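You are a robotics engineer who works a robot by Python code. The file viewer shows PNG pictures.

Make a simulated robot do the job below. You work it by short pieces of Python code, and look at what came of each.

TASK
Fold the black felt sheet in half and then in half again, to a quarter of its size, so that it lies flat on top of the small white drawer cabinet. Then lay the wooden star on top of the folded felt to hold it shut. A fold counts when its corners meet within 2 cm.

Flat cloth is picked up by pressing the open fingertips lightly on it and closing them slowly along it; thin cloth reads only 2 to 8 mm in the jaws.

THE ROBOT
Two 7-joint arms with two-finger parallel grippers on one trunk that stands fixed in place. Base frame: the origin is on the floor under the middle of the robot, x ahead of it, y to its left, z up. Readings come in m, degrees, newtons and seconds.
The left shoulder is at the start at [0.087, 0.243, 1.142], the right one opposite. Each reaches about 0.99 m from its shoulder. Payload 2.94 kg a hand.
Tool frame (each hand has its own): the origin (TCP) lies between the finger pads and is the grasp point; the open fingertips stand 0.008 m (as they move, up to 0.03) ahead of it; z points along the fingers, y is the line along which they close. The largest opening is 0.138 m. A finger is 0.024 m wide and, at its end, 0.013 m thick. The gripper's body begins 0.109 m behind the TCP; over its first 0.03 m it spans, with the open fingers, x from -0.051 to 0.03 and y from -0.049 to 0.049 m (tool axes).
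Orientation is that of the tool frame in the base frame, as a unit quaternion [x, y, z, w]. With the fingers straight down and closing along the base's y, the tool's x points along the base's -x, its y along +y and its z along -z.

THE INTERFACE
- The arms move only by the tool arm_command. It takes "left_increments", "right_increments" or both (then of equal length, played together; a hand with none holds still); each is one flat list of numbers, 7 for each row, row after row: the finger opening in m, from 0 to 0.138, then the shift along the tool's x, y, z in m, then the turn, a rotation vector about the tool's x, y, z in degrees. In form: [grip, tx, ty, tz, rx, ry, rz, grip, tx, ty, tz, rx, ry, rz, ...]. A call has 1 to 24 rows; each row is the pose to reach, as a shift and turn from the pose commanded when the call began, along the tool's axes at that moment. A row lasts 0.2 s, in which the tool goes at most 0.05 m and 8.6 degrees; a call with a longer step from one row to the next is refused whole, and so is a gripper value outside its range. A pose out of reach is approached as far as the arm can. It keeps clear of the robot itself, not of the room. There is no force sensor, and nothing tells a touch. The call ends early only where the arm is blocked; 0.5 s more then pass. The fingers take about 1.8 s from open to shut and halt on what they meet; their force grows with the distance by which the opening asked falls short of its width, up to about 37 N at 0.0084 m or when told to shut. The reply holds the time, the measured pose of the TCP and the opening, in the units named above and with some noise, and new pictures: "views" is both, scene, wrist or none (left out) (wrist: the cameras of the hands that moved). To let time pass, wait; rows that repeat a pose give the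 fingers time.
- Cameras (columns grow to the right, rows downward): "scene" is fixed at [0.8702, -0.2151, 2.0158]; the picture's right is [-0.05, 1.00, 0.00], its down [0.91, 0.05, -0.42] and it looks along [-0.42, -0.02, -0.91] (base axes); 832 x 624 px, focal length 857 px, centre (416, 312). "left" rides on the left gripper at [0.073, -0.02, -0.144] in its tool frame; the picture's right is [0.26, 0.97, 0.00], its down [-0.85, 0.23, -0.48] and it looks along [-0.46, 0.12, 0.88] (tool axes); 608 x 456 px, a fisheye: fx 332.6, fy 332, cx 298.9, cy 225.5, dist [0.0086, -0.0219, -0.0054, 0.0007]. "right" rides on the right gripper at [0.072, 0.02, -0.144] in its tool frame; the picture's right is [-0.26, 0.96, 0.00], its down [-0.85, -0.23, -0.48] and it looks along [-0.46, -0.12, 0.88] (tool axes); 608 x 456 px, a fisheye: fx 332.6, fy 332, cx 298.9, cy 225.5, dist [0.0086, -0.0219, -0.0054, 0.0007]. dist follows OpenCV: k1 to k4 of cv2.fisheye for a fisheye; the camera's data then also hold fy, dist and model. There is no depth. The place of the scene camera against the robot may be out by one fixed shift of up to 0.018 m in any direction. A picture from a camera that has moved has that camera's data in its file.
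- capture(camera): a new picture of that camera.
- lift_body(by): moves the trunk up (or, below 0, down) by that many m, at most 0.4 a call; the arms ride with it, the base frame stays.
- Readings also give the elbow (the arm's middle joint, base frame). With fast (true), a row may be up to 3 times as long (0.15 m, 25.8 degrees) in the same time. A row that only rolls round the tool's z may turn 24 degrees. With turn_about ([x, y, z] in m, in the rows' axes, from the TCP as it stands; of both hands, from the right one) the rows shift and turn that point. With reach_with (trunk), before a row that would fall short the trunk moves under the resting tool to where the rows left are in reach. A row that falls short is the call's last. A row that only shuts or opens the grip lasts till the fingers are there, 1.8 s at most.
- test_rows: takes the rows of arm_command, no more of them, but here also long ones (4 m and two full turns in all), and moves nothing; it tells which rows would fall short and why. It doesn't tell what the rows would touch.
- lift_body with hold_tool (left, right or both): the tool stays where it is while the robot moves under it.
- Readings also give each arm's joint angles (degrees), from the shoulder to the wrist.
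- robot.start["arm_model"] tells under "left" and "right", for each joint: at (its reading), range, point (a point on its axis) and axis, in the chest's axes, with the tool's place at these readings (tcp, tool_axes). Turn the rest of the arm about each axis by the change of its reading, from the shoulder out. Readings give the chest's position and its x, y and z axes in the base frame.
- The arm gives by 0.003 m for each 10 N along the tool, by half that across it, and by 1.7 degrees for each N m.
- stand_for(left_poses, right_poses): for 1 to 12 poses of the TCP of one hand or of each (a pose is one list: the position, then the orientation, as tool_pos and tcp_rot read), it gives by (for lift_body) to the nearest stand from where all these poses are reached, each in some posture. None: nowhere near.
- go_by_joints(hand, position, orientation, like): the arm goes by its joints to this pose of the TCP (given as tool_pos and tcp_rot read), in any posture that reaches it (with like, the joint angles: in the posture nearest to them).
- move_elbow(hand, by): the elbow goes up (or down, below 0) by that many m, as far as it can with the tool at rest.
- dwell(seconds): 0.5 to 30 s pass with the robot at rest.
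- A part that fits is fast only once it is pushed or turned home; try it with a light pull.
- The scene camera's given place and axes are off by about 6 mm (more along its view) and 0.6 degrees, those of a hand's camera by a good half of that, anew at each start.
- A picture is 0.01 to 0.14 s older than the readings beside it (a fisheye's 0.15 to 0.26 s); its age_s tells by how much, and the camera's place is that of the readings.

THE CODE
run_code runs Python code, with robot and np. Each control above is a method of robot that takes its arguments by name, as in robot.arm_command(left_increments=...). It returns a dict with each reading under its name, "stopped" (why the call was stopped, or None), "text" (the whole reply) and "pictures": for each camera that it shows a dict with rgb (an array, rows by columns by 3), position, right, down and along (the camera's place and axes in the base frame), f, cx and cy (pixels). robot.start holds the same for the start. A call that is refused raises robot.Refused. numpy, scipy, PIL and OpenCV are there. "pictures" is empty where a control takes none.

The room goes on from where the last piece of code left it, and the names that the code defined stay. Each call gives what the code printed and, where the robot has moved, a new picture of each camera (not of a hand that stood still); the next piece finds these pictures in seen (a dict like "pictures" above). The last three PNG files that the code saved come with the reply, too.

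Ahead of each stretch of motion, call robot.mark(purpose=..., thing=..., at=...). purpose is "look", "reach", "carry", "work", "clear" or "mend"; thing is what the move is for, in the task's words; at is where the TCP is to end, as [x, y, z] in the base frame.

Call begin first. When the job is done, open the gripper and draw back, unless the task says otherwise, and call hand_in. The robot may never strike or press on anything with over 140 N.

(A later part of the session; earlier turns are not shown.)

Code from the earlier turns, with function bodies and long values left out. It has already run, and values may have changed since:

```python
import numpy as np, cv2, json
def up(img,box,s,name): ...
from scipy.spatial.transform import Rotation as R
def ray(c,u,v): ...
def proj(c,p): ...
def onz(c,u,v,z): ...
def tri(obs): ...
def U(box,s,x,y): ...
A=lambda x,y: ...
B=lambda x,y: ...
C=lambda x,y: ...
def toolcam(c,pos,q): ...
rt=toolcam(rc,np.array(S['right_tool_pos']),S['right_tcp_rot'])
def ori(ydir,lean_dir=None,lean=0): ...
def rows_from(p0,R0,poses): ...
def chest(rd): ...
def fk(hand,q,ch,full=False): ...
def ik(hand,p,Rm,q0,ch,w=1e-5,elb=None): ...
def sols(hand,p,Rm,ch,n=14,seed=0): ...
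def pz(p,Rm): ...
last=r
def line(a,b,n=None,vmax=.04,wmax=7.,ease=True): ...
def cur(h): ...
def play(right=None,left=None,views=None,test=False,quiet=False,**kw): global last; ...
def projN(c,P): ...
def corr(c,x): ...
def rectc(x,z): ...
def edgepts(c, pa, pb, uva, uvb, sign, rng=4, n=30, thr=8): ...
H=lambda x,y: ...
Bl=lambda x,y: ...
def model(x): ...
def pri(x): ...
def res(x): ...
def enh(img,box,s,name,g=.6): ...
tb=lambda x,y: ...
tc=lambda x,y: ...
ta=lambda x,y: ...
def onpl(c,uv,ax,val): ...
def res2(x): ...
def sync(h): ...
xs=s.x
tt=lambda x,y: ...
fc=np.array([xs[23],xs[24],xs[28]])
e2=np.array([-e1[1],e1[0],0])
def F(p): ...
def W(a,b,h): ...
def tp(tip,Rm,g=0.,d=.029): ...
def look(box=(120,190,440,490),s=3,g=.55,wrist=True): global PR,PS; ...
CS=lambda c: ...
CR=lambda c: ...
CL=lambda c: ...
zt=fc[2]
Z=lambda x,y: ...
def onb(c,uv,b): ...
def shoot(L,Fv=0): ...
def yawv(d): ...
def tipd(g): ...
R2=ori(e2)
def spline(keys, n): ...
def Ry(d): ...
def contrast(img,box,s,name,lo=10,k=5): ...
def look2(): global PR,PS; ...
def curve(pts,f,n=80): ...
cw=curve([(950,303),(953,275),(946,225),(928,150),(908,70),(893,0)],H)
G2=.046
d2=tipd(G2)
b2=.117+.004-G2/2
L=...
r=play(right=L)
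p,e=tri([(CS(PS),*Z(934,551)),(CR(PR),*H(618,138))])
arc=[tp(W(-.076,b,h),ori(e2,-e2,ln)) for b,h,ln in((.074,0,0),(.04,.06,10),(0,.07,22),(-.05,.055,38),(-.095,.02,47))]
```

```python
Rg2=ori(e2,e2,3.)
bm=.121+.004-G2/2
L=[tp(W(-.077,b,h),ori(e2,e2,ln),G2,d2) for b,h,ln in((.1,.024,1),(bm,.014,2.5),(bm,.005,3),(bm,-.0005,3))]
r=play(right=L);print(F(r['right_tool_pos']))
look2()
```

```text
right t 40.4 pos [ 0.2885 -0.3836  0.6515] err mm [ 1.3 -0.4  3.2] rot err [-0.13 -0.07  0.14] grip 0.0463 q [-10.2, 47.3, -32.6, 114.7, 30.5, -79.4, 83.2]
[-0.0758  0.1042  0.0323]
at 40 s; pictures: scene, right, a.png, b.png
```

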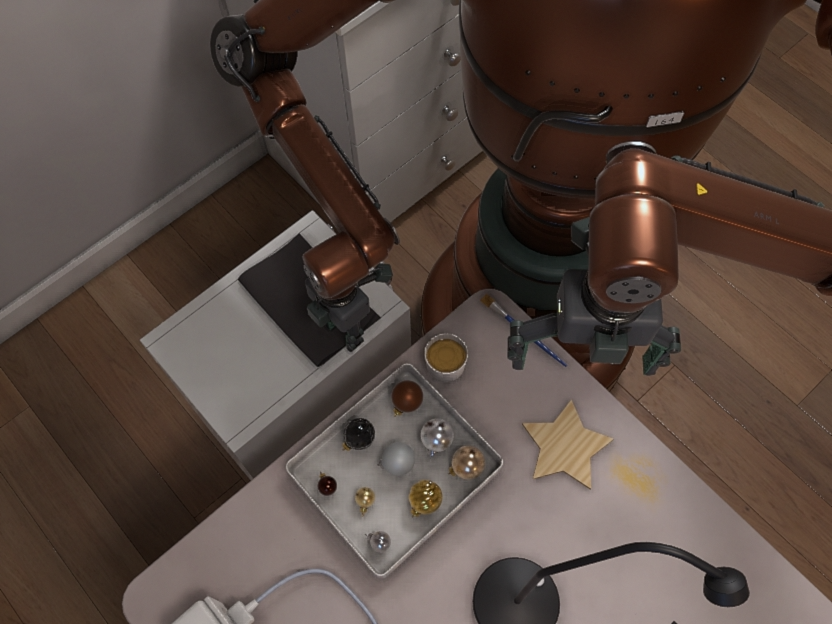

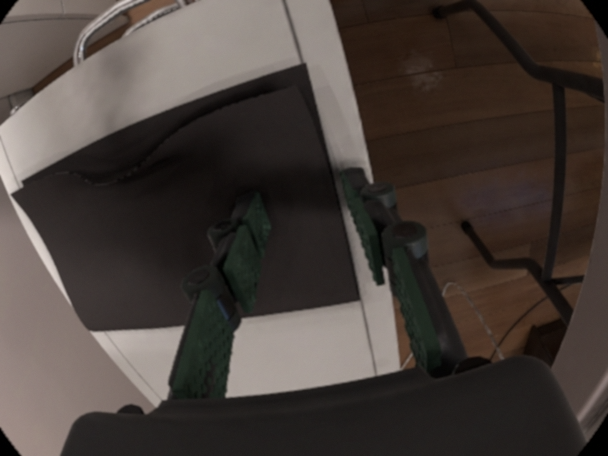

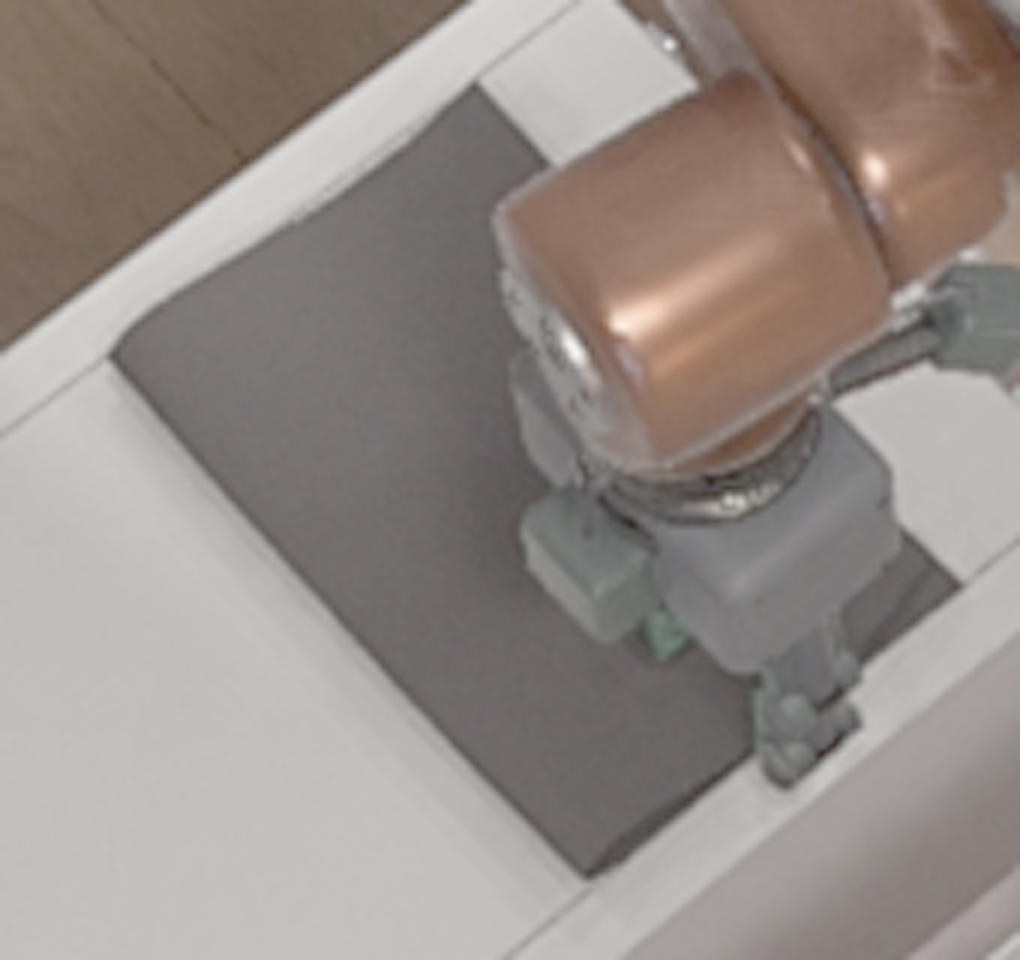

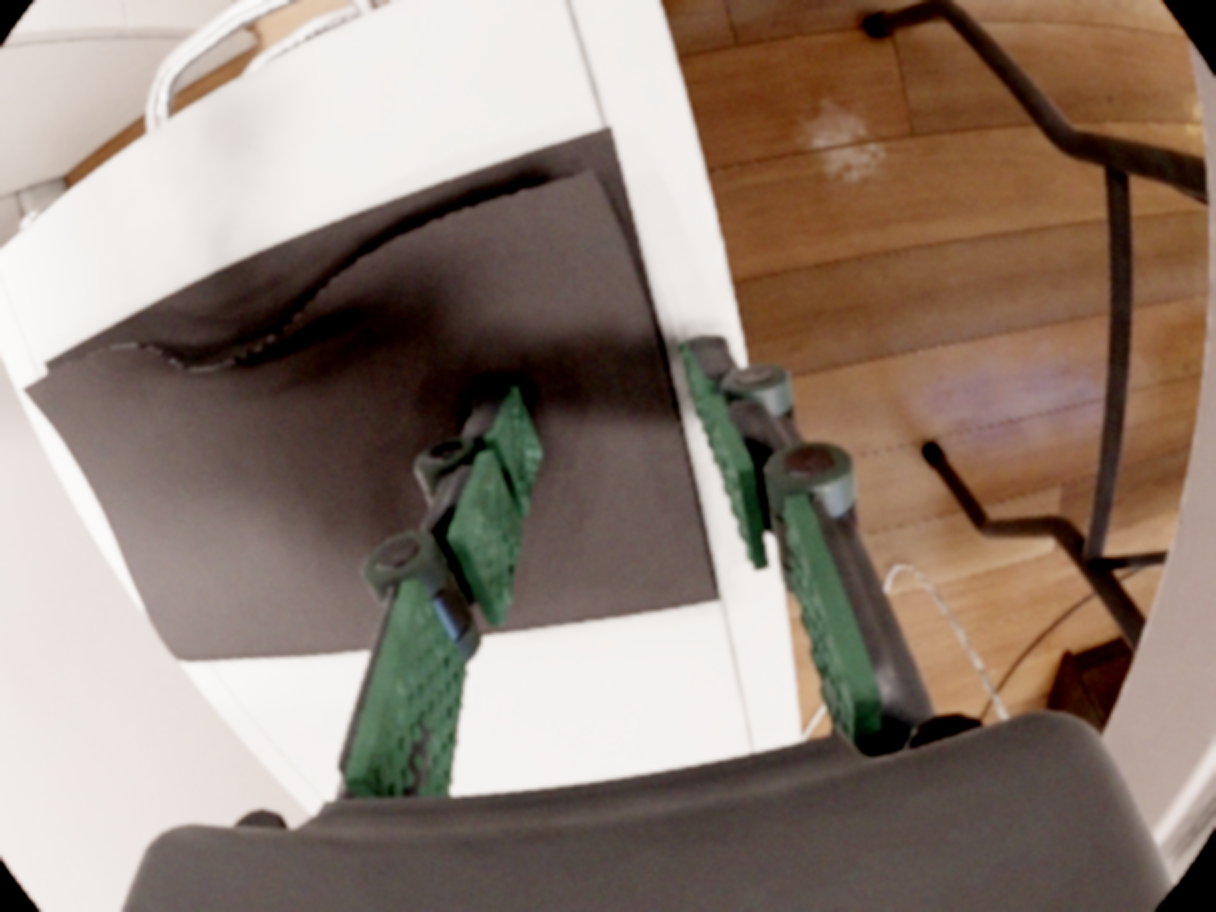

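```python
robot.mark(purpose='work',thing='black felt sheet',at=[float(v) for v in W(-.077,bm-G2/2,.029)])
Rg2=ori(e2,e2,4.5)
L=[]
for g in np.linspace(G2,.022,8)[1:]: L.append(tp(W(-.077,bm-(G2-g)/2,0),Rg2,g,tipd(g)))
r=play(right=L);print(F(r['right_tool_pos']))
look2()
```

```text
right t 42.2 pos [ 0.2801 -0.3898  0.6505] err mm [0.9 1.3 1.6] rot err [-0.06 -0.22  0.25] grip 0.0216 q [-10.7, 47.8, -32.7, 114.9, 30.4, -80.2, 83.3]
[-0.0773  0.0938  0.0313]
at 42 s; pictures: scene, right, a.png, b.png
```

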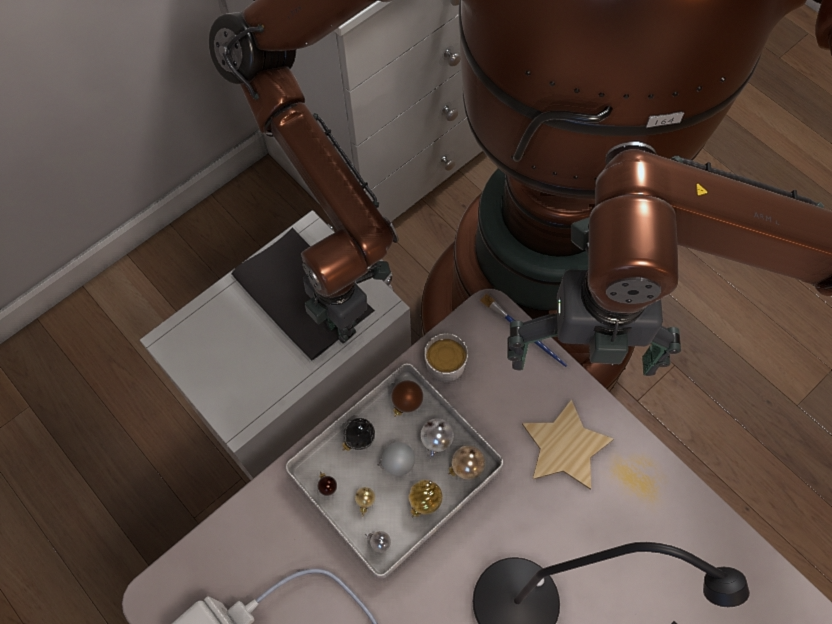

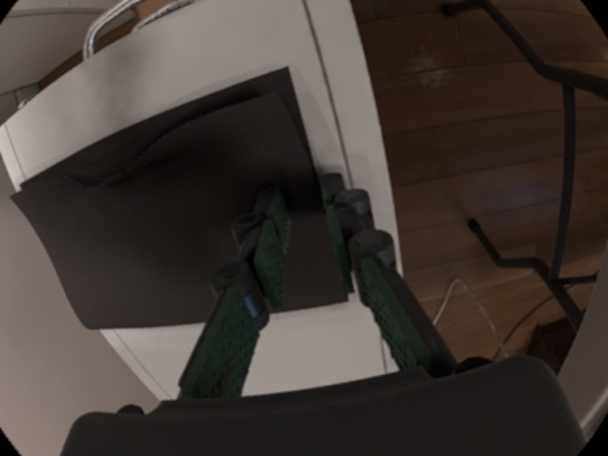

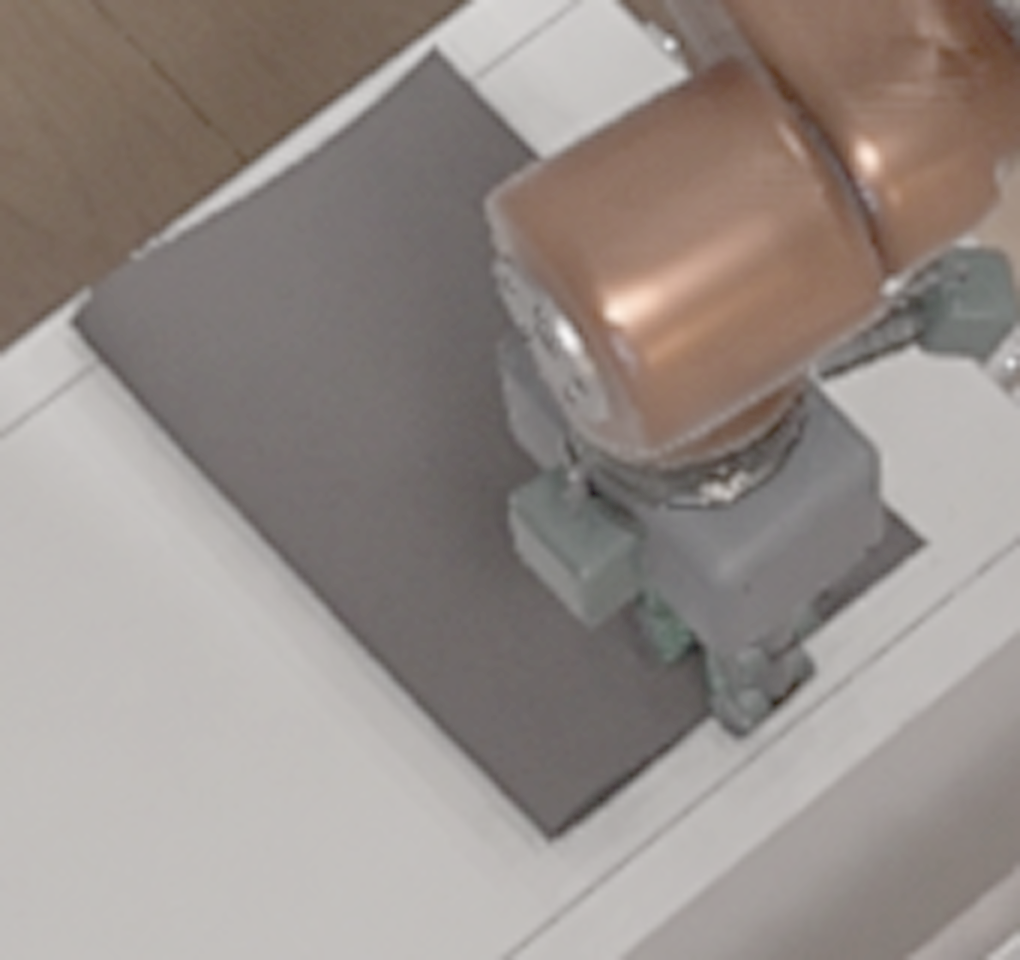

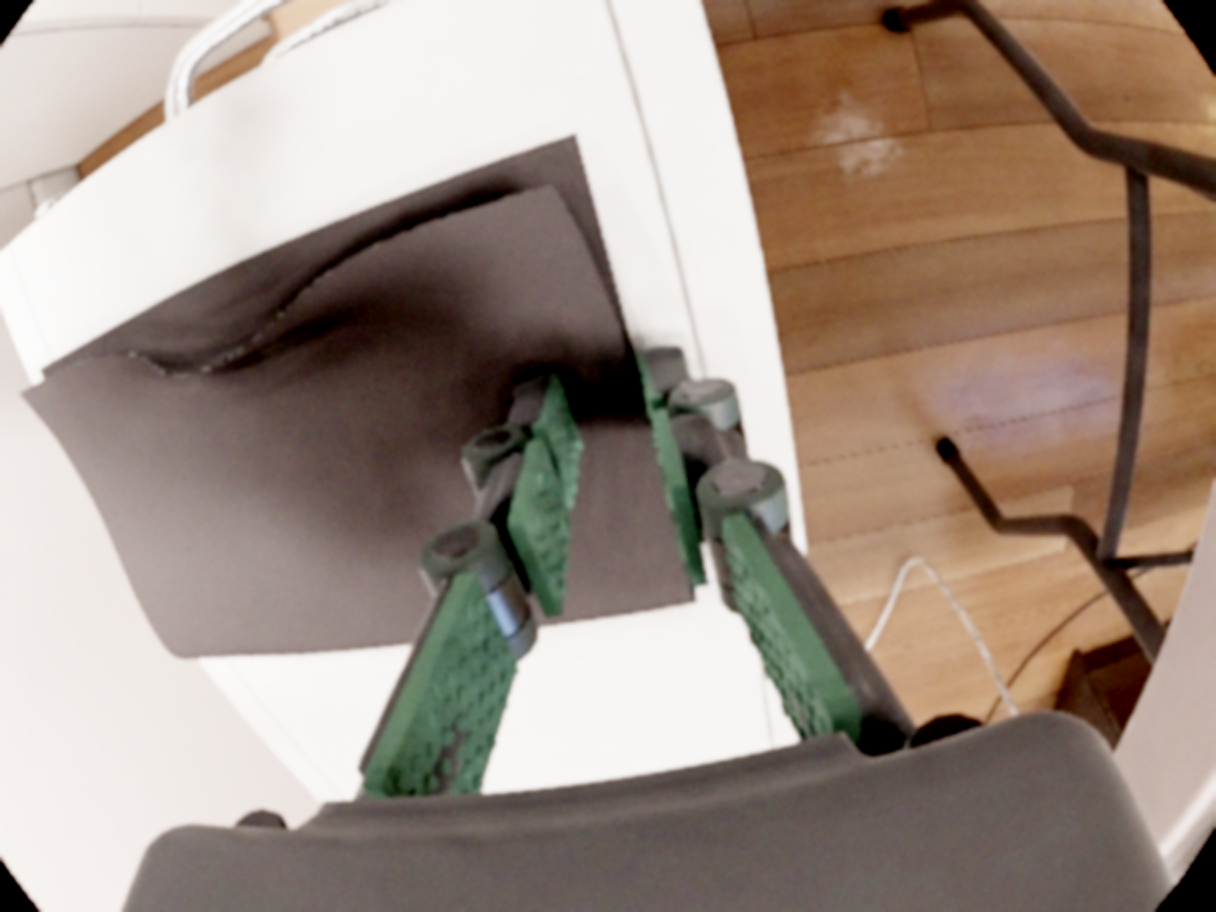

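```python
PSh,PRh=PS,PR
print('bottom edge',[F(onz(CR(PR),*H(*uv),zt+.002)) for uv in[(576,135),(612,280),(693,600)]])
print('scene',[F(onz(CS(PS),*Z(*uv),zt+h)) for uv,h in[((926,544),.002),((552,841),.005),((72,320),.008),((436,46),.008)]])
Rt=R.from_quat(last['right_tcp_rot']);pt=np.array(last['right_tool_pos']);print('z axis',F(fc+Rt.apply([0,0,1])))
for y in(-.024,-.011,.011,.024): print(y,F(pt+Rt.apply([0,y,.0298])))
ims=[robot.capture(camera='right')['pictures']['right']['rgb'].astype(float) for i in range(4)]
contrast(np.mean(ims,0),(220,120,400,320),5,'b.png',lo=5,k=6)
c=corr(rt,xs[6:12])
for uv,x in((H(555,375),.012),(H(583,445),-.012),(H(638,352),.012)): print(onpl(c,uv,0,x))
for uv,x in((H(517,385),.012),(H(543,455),-.012),(H(680,345),.012)): print(onpl(c,uv,0,x))
```

```text
bottom edge [array([-0.1501,  0.1021,  0.002 ]), array([-0.111 ,  0.1011,  0.002 ]), array([0.0007, 0.1011, 0.002 ])]
scene [array([-0.1477,  0.0995,  0.002 ]), array([-0.0032,  0.0998,  0.005 ]), array([-0.0014, -0.1312,  0.008 ]), array([-0.1444, -0.1321,  0.008 ])]
z axis [ 0.0038 -0.0764 -0.9971]
-0.024 [-0.0771  0.0676  0.0034]
-0.011 [-0.0771  0.0806  0.0024]
0.011 [-0.0772  0.1025  0.0008]
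0.024 [-0.0773  0.1155 -0.0002]
[ 0.012  -0.012   0.0277]
[-0.012  -0.0108  0.03  ]
[0.012  0.0115 0.0296]
[ 0.012  -0.0231  0.0275]
[-0.012  -0.0231  0.0296]
[0.012  0.0231 0.0272]
at 42 s; pictures: b.png
```

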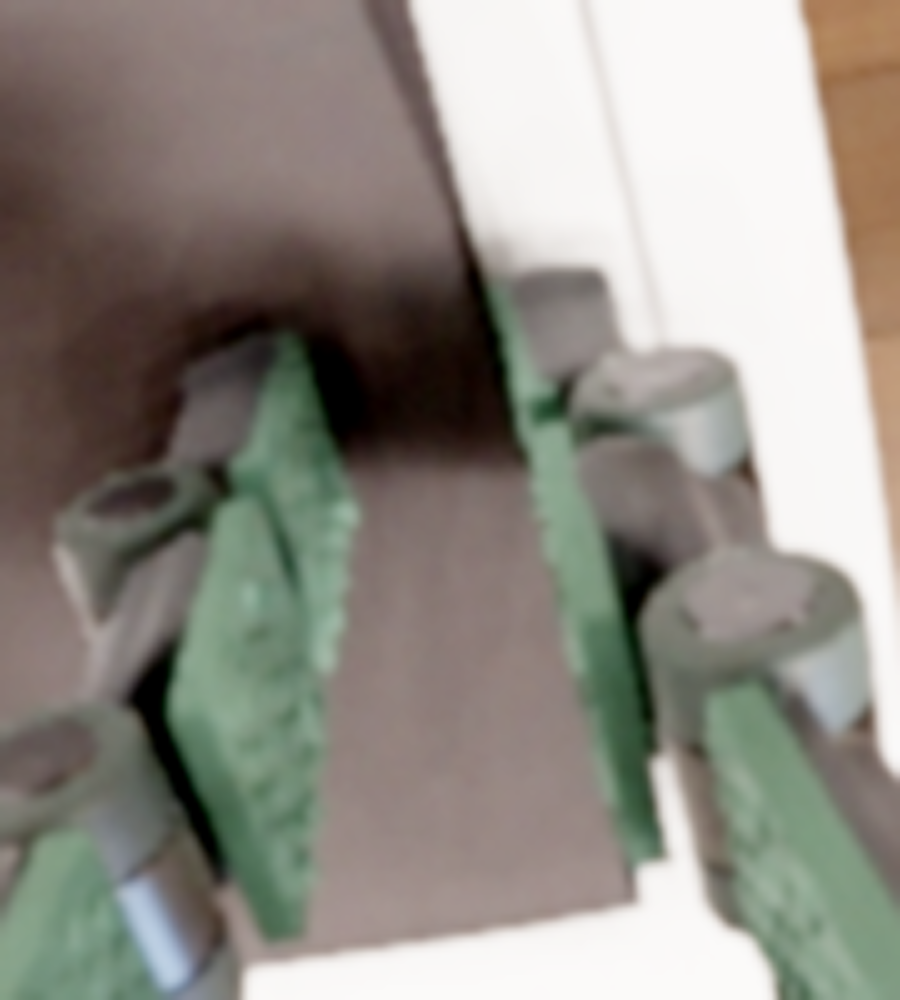

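```python
G2=.048;d2=tipd(G2)
bo=.1045;bm=bo-G2/2
robot.mark(purpose='mend',thing='black felt sheet',at=[float(v) for v in W(-.077,bm,d2)])
L=[tp(W(-.077,b-g/2,h),ori(e2,e2,ln),g,tipd(g)) for b,g,h,ln in((.1035,.022,.003,4),(.105,.022,.012,3),(.105,.034,.018,2),(bo,G2,.019,1.7),(bo,G2,.017,1.7),(bo,G2,.009,1.7),(bo,G2,.002,1.7),(bo,G2,-.002,1.7))]
r=play(right=L);print(F(r['right_tool_pos']))
def tips(g,d):
    Rt=R.from_quat(last['right_tcp_rot']);pt=np.array(last['right_tool_pos'])
    for y in(-g/2-.013,-g/2,g/2,g/2+.013): print('  tip',round(y,3),F(pt+Rt.apply([0,y,d])))
tips(G2,d2)
look2()
```

```text
right t 44.1 pos [ 0.2719 -0.4003  0.6523] err mm [ 0.4 -1.5  5.6] rot err [-0.36 -0.18  0.14] grip 0.0475 q [-14.1, 49.1, -30.5, 115.7, 30.6, -76.0, 81.6]
[-0.0756  0.0806  0.0331]
  tip -0.037 [-0.0753  0.0427  0.0047]
  tip -0.024 [-0.0754  0.0557  0.0043]
  tip 0.024 [-0.0755  0.1037  0.0028]
  tip 0.037 [-0.0755  0.1167  0.0024]
at 44 s; pictures: scene, right, a.png, b.png
```

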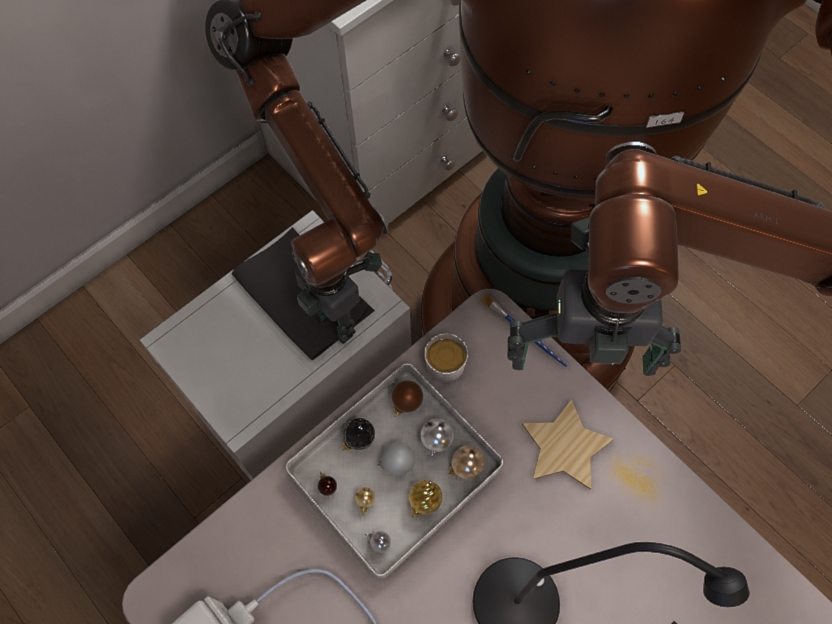

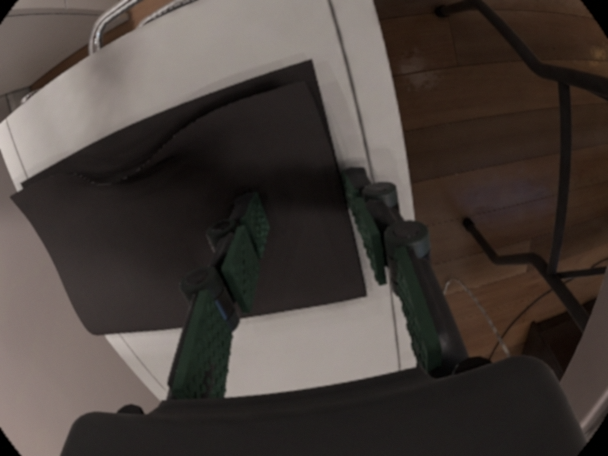

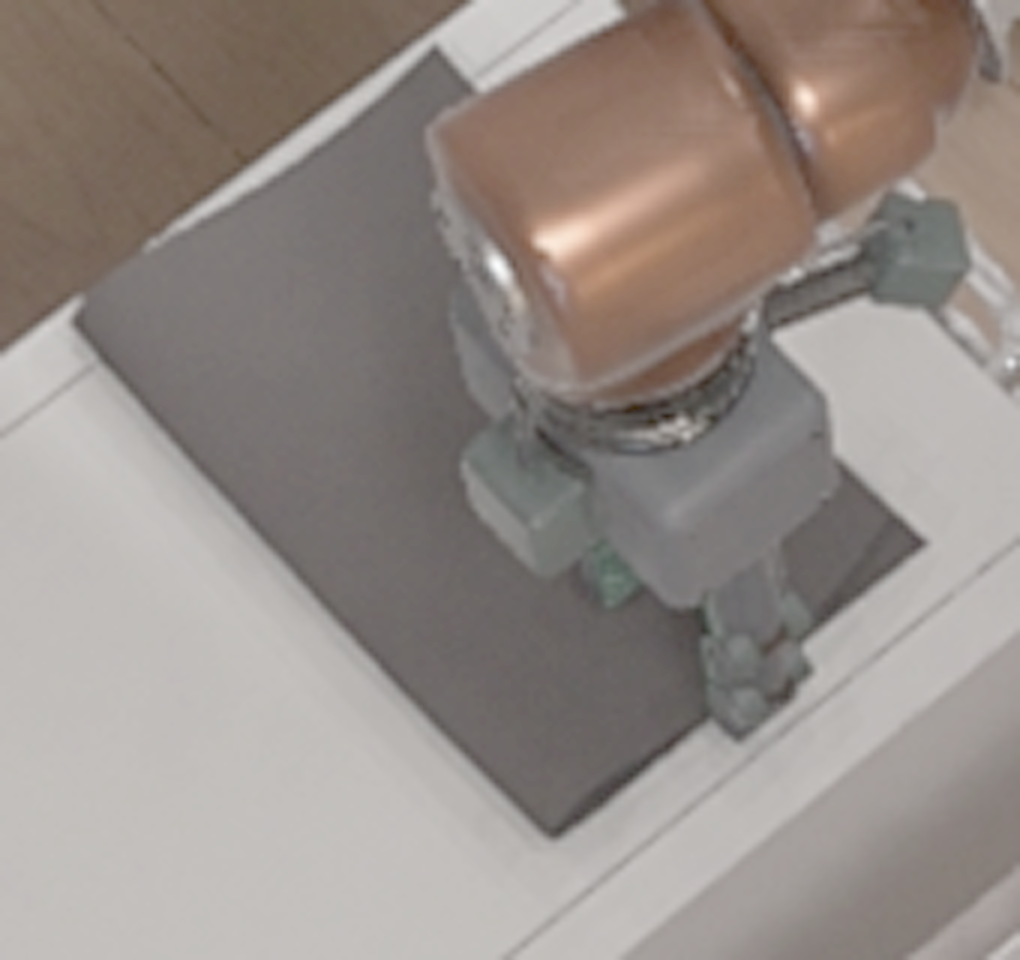

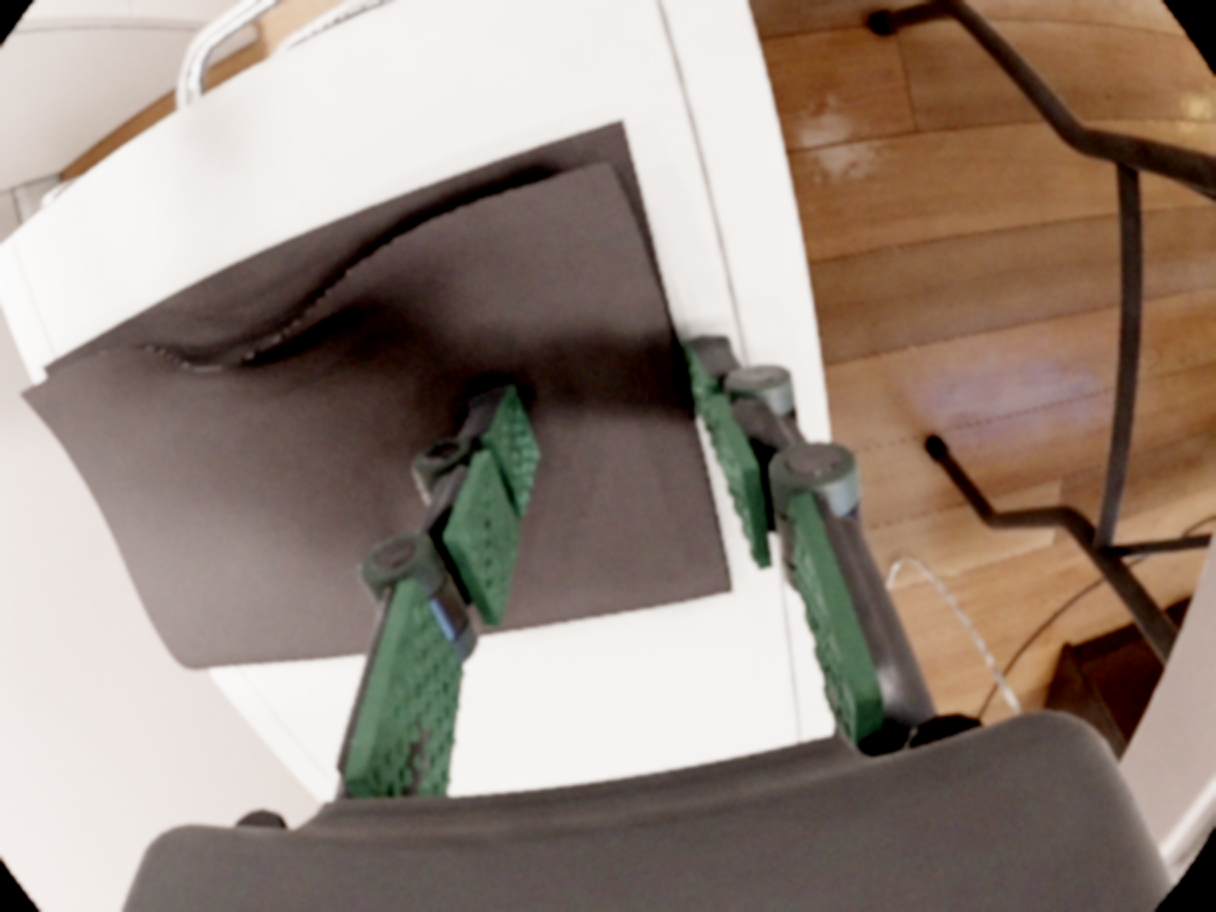

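```python
PSi,PRi=PS,PR
ims=[robot.capture(camera='right')['pictures']['right']['rgb'].astype(float) for i in range(6)]
m=np.mean(ims,0)
contrast(m,(220,120,400,320),5,'b.png',lo=5,k=6)
enh(m.astype(np.uint8),(315,145,385,235),11,'a.png',.5)
print('bottom edge',[F(onz(CR(PR),*H(*uv),zt+.001)) for uv in[(623,121),(660,280),(705,455),(731,590)]])
```

```text
bottom edge [array([-0.1502,  0.1013,  0.001 ]), array([-0.107 ,  0.1004,  0.001 ]), array([-0.0522,  0.1018,  0.001 ]), array([0.0022, 0.1014, 0.001 ])]
at 44 s; pictures: b.png, a.png
```

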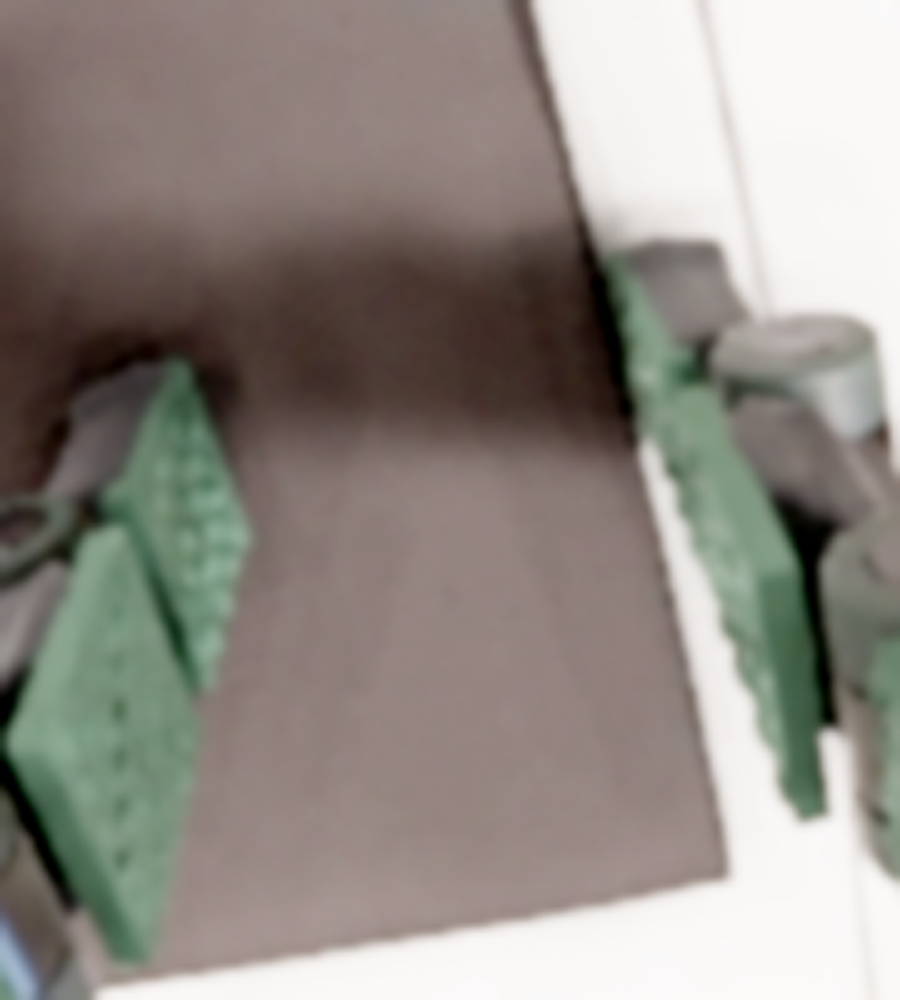

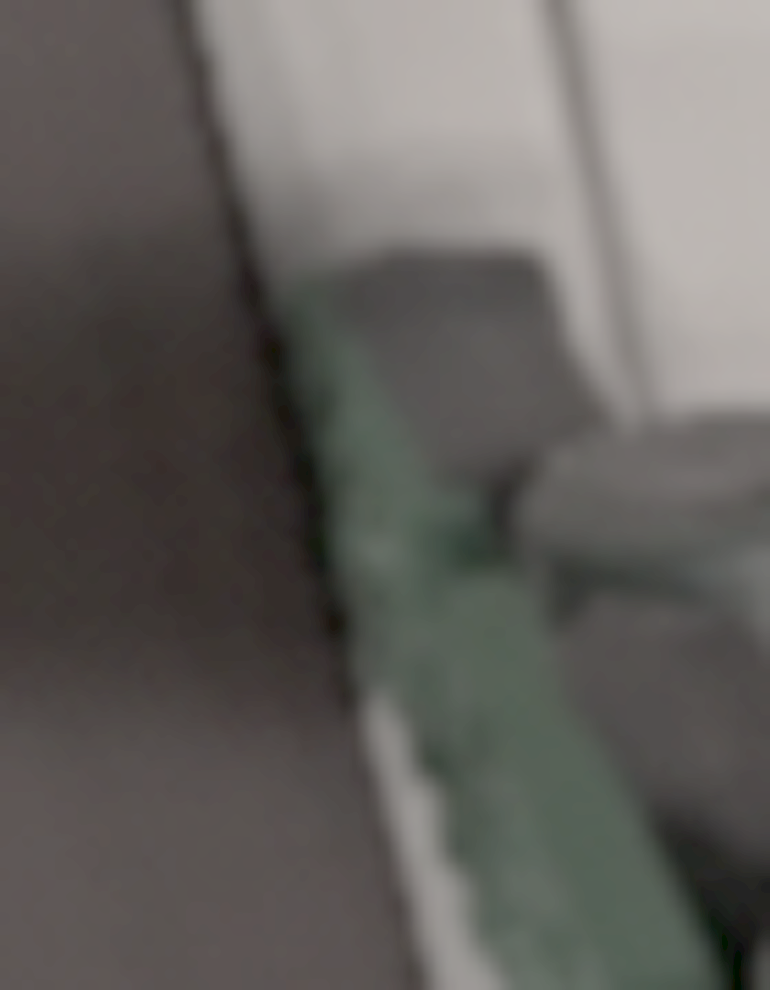

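```python
bo=.1075;bm=bo-G2/2
L=[tp(W(-.077,b-G2/2,h),ori(e2,e2,1.7),G2,d2) for b,h in((.1045,.005),(bo,.006),(bo,.002),(bo,-.001))]
r=play(right=L);print(F(r['right_tool_pos']));tips(G2,d2)
look2()
```

```text
right t 45.2 pos [ 0.273  -0.3981  0.6502] err mm [-0.6 -1.4  2.5] rot err [-0.27  0.03  0.18] grip 0.0475 q [-13.7, 48.8, -30.6, 115.7, 30.7, -76.4, 81.6]
[-0.0764  0.083   0.031 ]
  tip -0.037 [-0.0762  0.045   0.0027]
  tip -0.024 [-0.0762  0.058   0.0023]
  tip 0.024 [-0.0764  0.106   0.0007]
  tip 0.037 [-0.0764  0.119   0.0002]
at 45 s; pictures: scene, a.png, b.png
```

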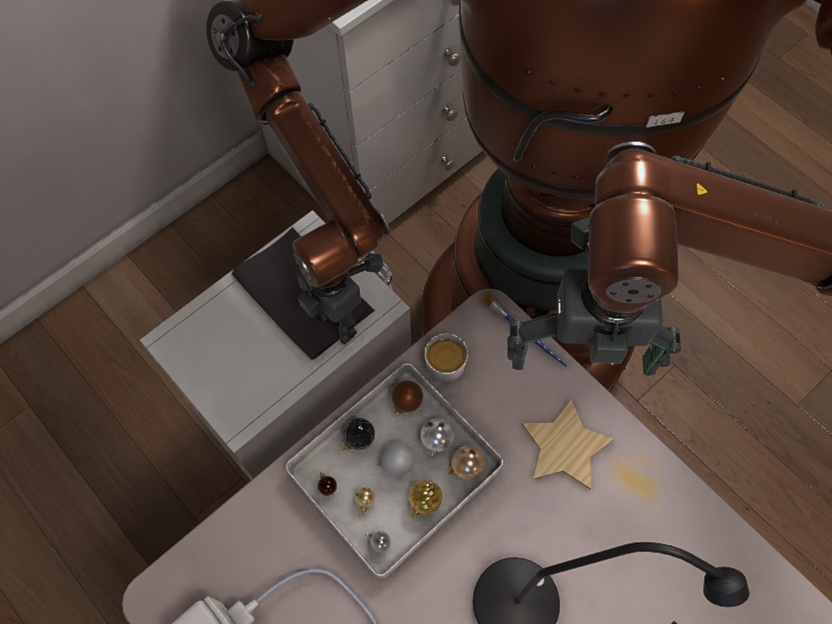

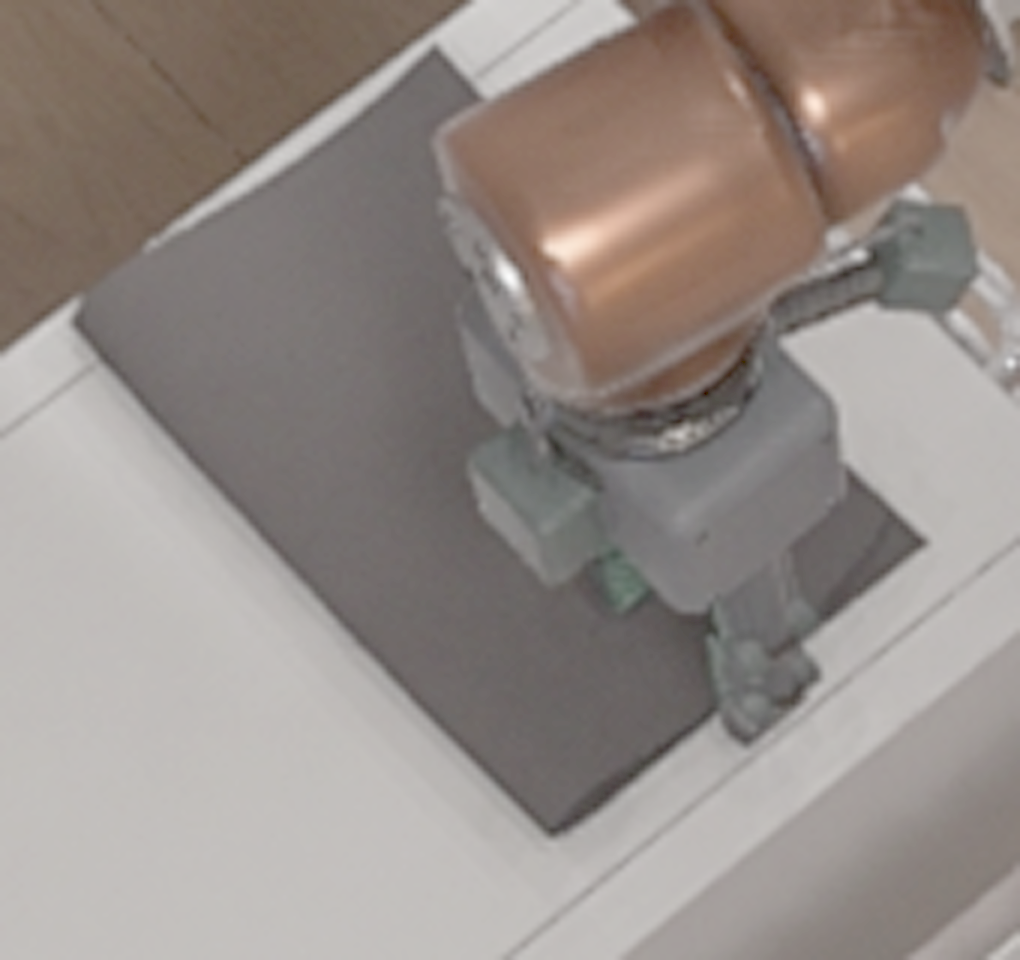

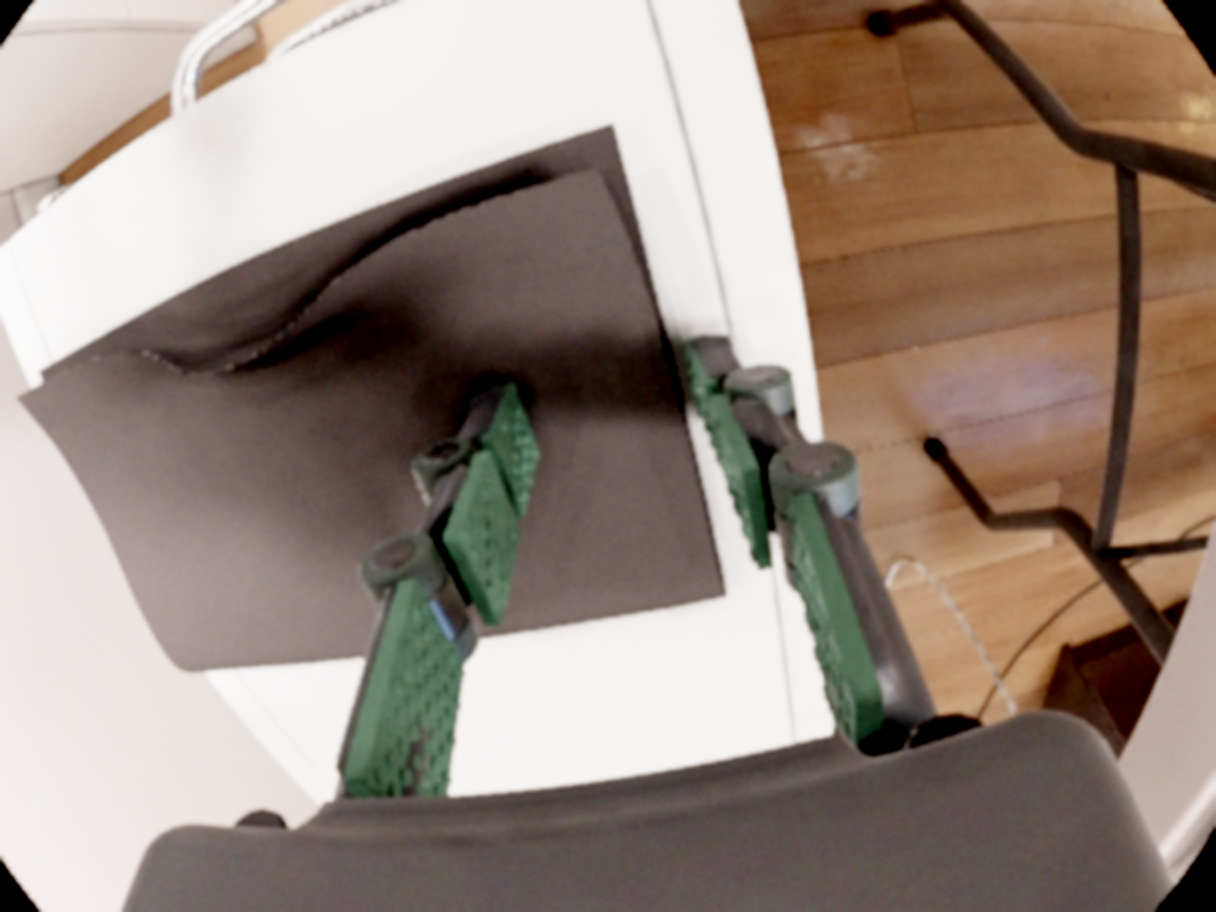

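```python
bi=bo-G2
robot.mark(purpose='work',thing='black felt sheet',at=[float(v) for v in W(-.077,bi+.002,.028)])
Rg2=ori(e2,e2,1.2)
L=[tp(W(-.077,bi+g/2,-.0018),Rg2,g,tipd(g)) for g in np.linspace(G2,.028,7)[1:]]
r=play(right=L);print(F(r['right_tool_pos']));tips(.028,tipd(.028))
look2()
```

```text
right t 46.6 pos [ 0.2676 -0.4044  0.6511] err mm [ 1.3 -0.5  3.8] rot err [-0.19 -0.05  0.03] grip 0.0271 q [-15.2, 49.6, -29.8, 116.0, 31.0, -74.9, 81.1]
[-0.0757  0.0747  0.0319]
  tip -0.027 [-0.0756  0.047   0.0026]
  tip -0.014 [-0.0756  0.06    0.0023]
  tip 0.014 [-0.0756  0.088   0.0016]
  tip 0.027 [-0.0757  0.101   0.0013]
at 47 s; pictures: scene, right, a.png, b.png
```

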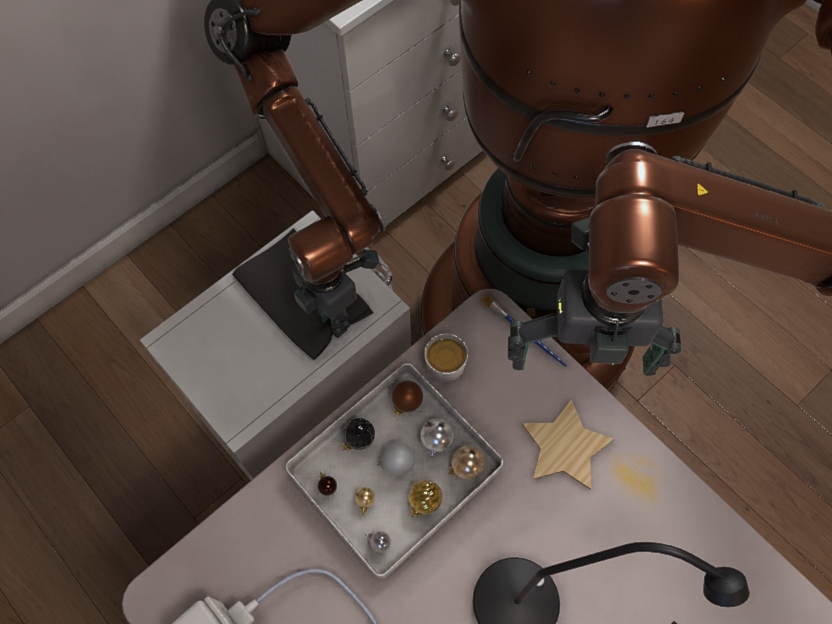

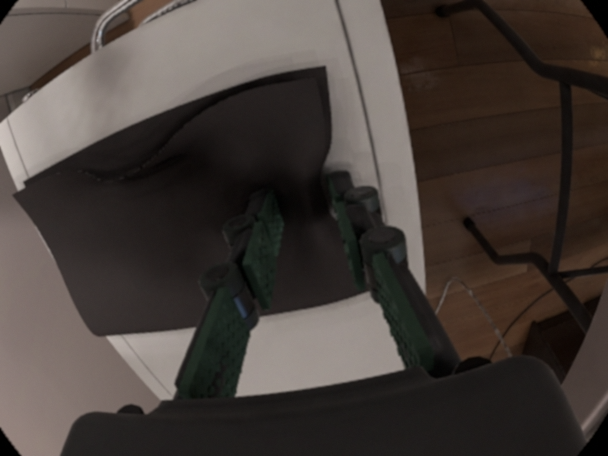

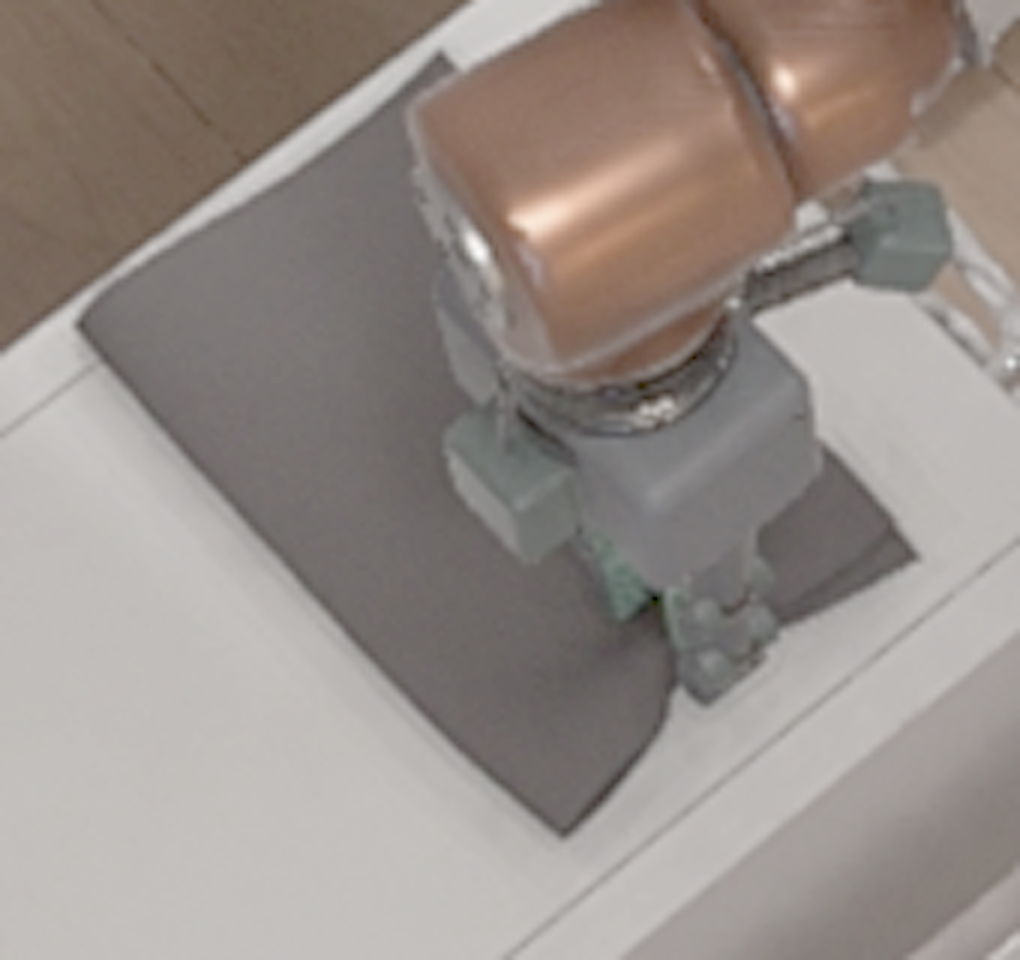

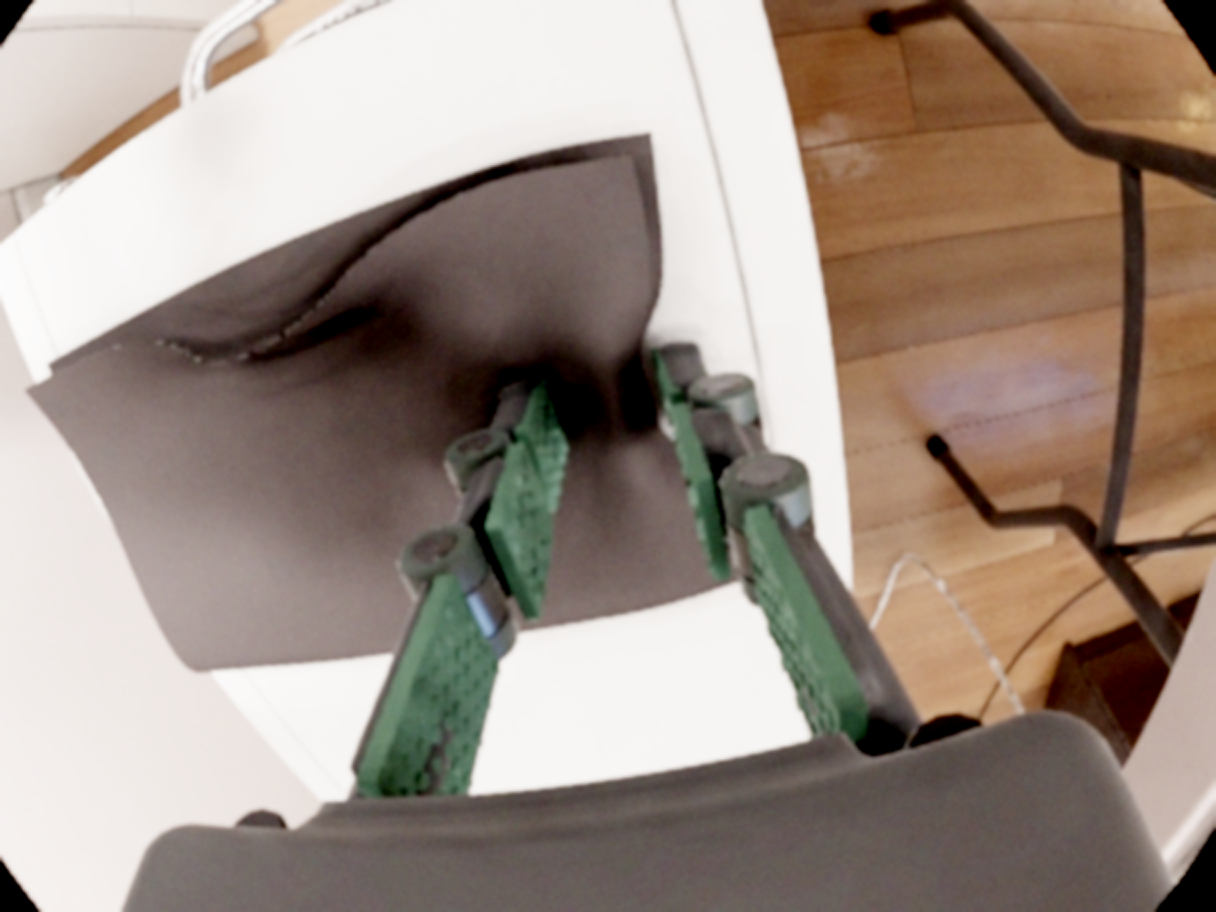

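```python
gs=np.linspace(.028,0,8)[1:]
L=[tp(W(-.077,bi+max(g,.006)/2,-.0015),ori(e2,e2,1.2+1.8*(i+1)/7),g,tipd(max(g,.006))) for i,g in enumerate(gs)]
L.append(L[-1])
r=play(right=L);print(F(r['right_tool_pos']))
if r['right_grip_width']>.002:
    robot.mark(purpose='work',thing='black felt sheet',at=[float(v) for v in tp(W(-.077,-.09,.022),ori(e2,-e2,47))[1]])
    L=[tp(W(-.077,b,h),ori(e2,-e2,ln)) for b,h,ln in((.066,.005,-3),(.074,.012,-3),(.073,.024,-1),(.063,.04,3),(.048,.054,8),(.03,.064,14),(.012,.068,20))]
    r=play(right=L);print(F(r['right_tool_pos']))
look2()
```

```text
right t 48.2 pos [ 0.2591 -0.4126  0.6501] err mm [-0.  -1.6  3.6] rot err [ 0.25 -0.36  0.18] grip 0.0118 q [-15.6, 50.1, -29.8, 115.9, 31.0, -75.4, 80.9]
[-0.0759  0.0629  0.0309]
right t 50.2 pos [ 0.2146 -0.4563  0.7164] err mm [-0.6 -1.6  2. ] rot err [-0.03  0.05  0.31] grip 0.0111 q [-42.0, 62.1, -9.4, 123.9, 51.1, -42.6, 63.8]
[-0.0762  0.0005  0.0972]
at 50 s; pictures: scene, right, a.png, b.png
```

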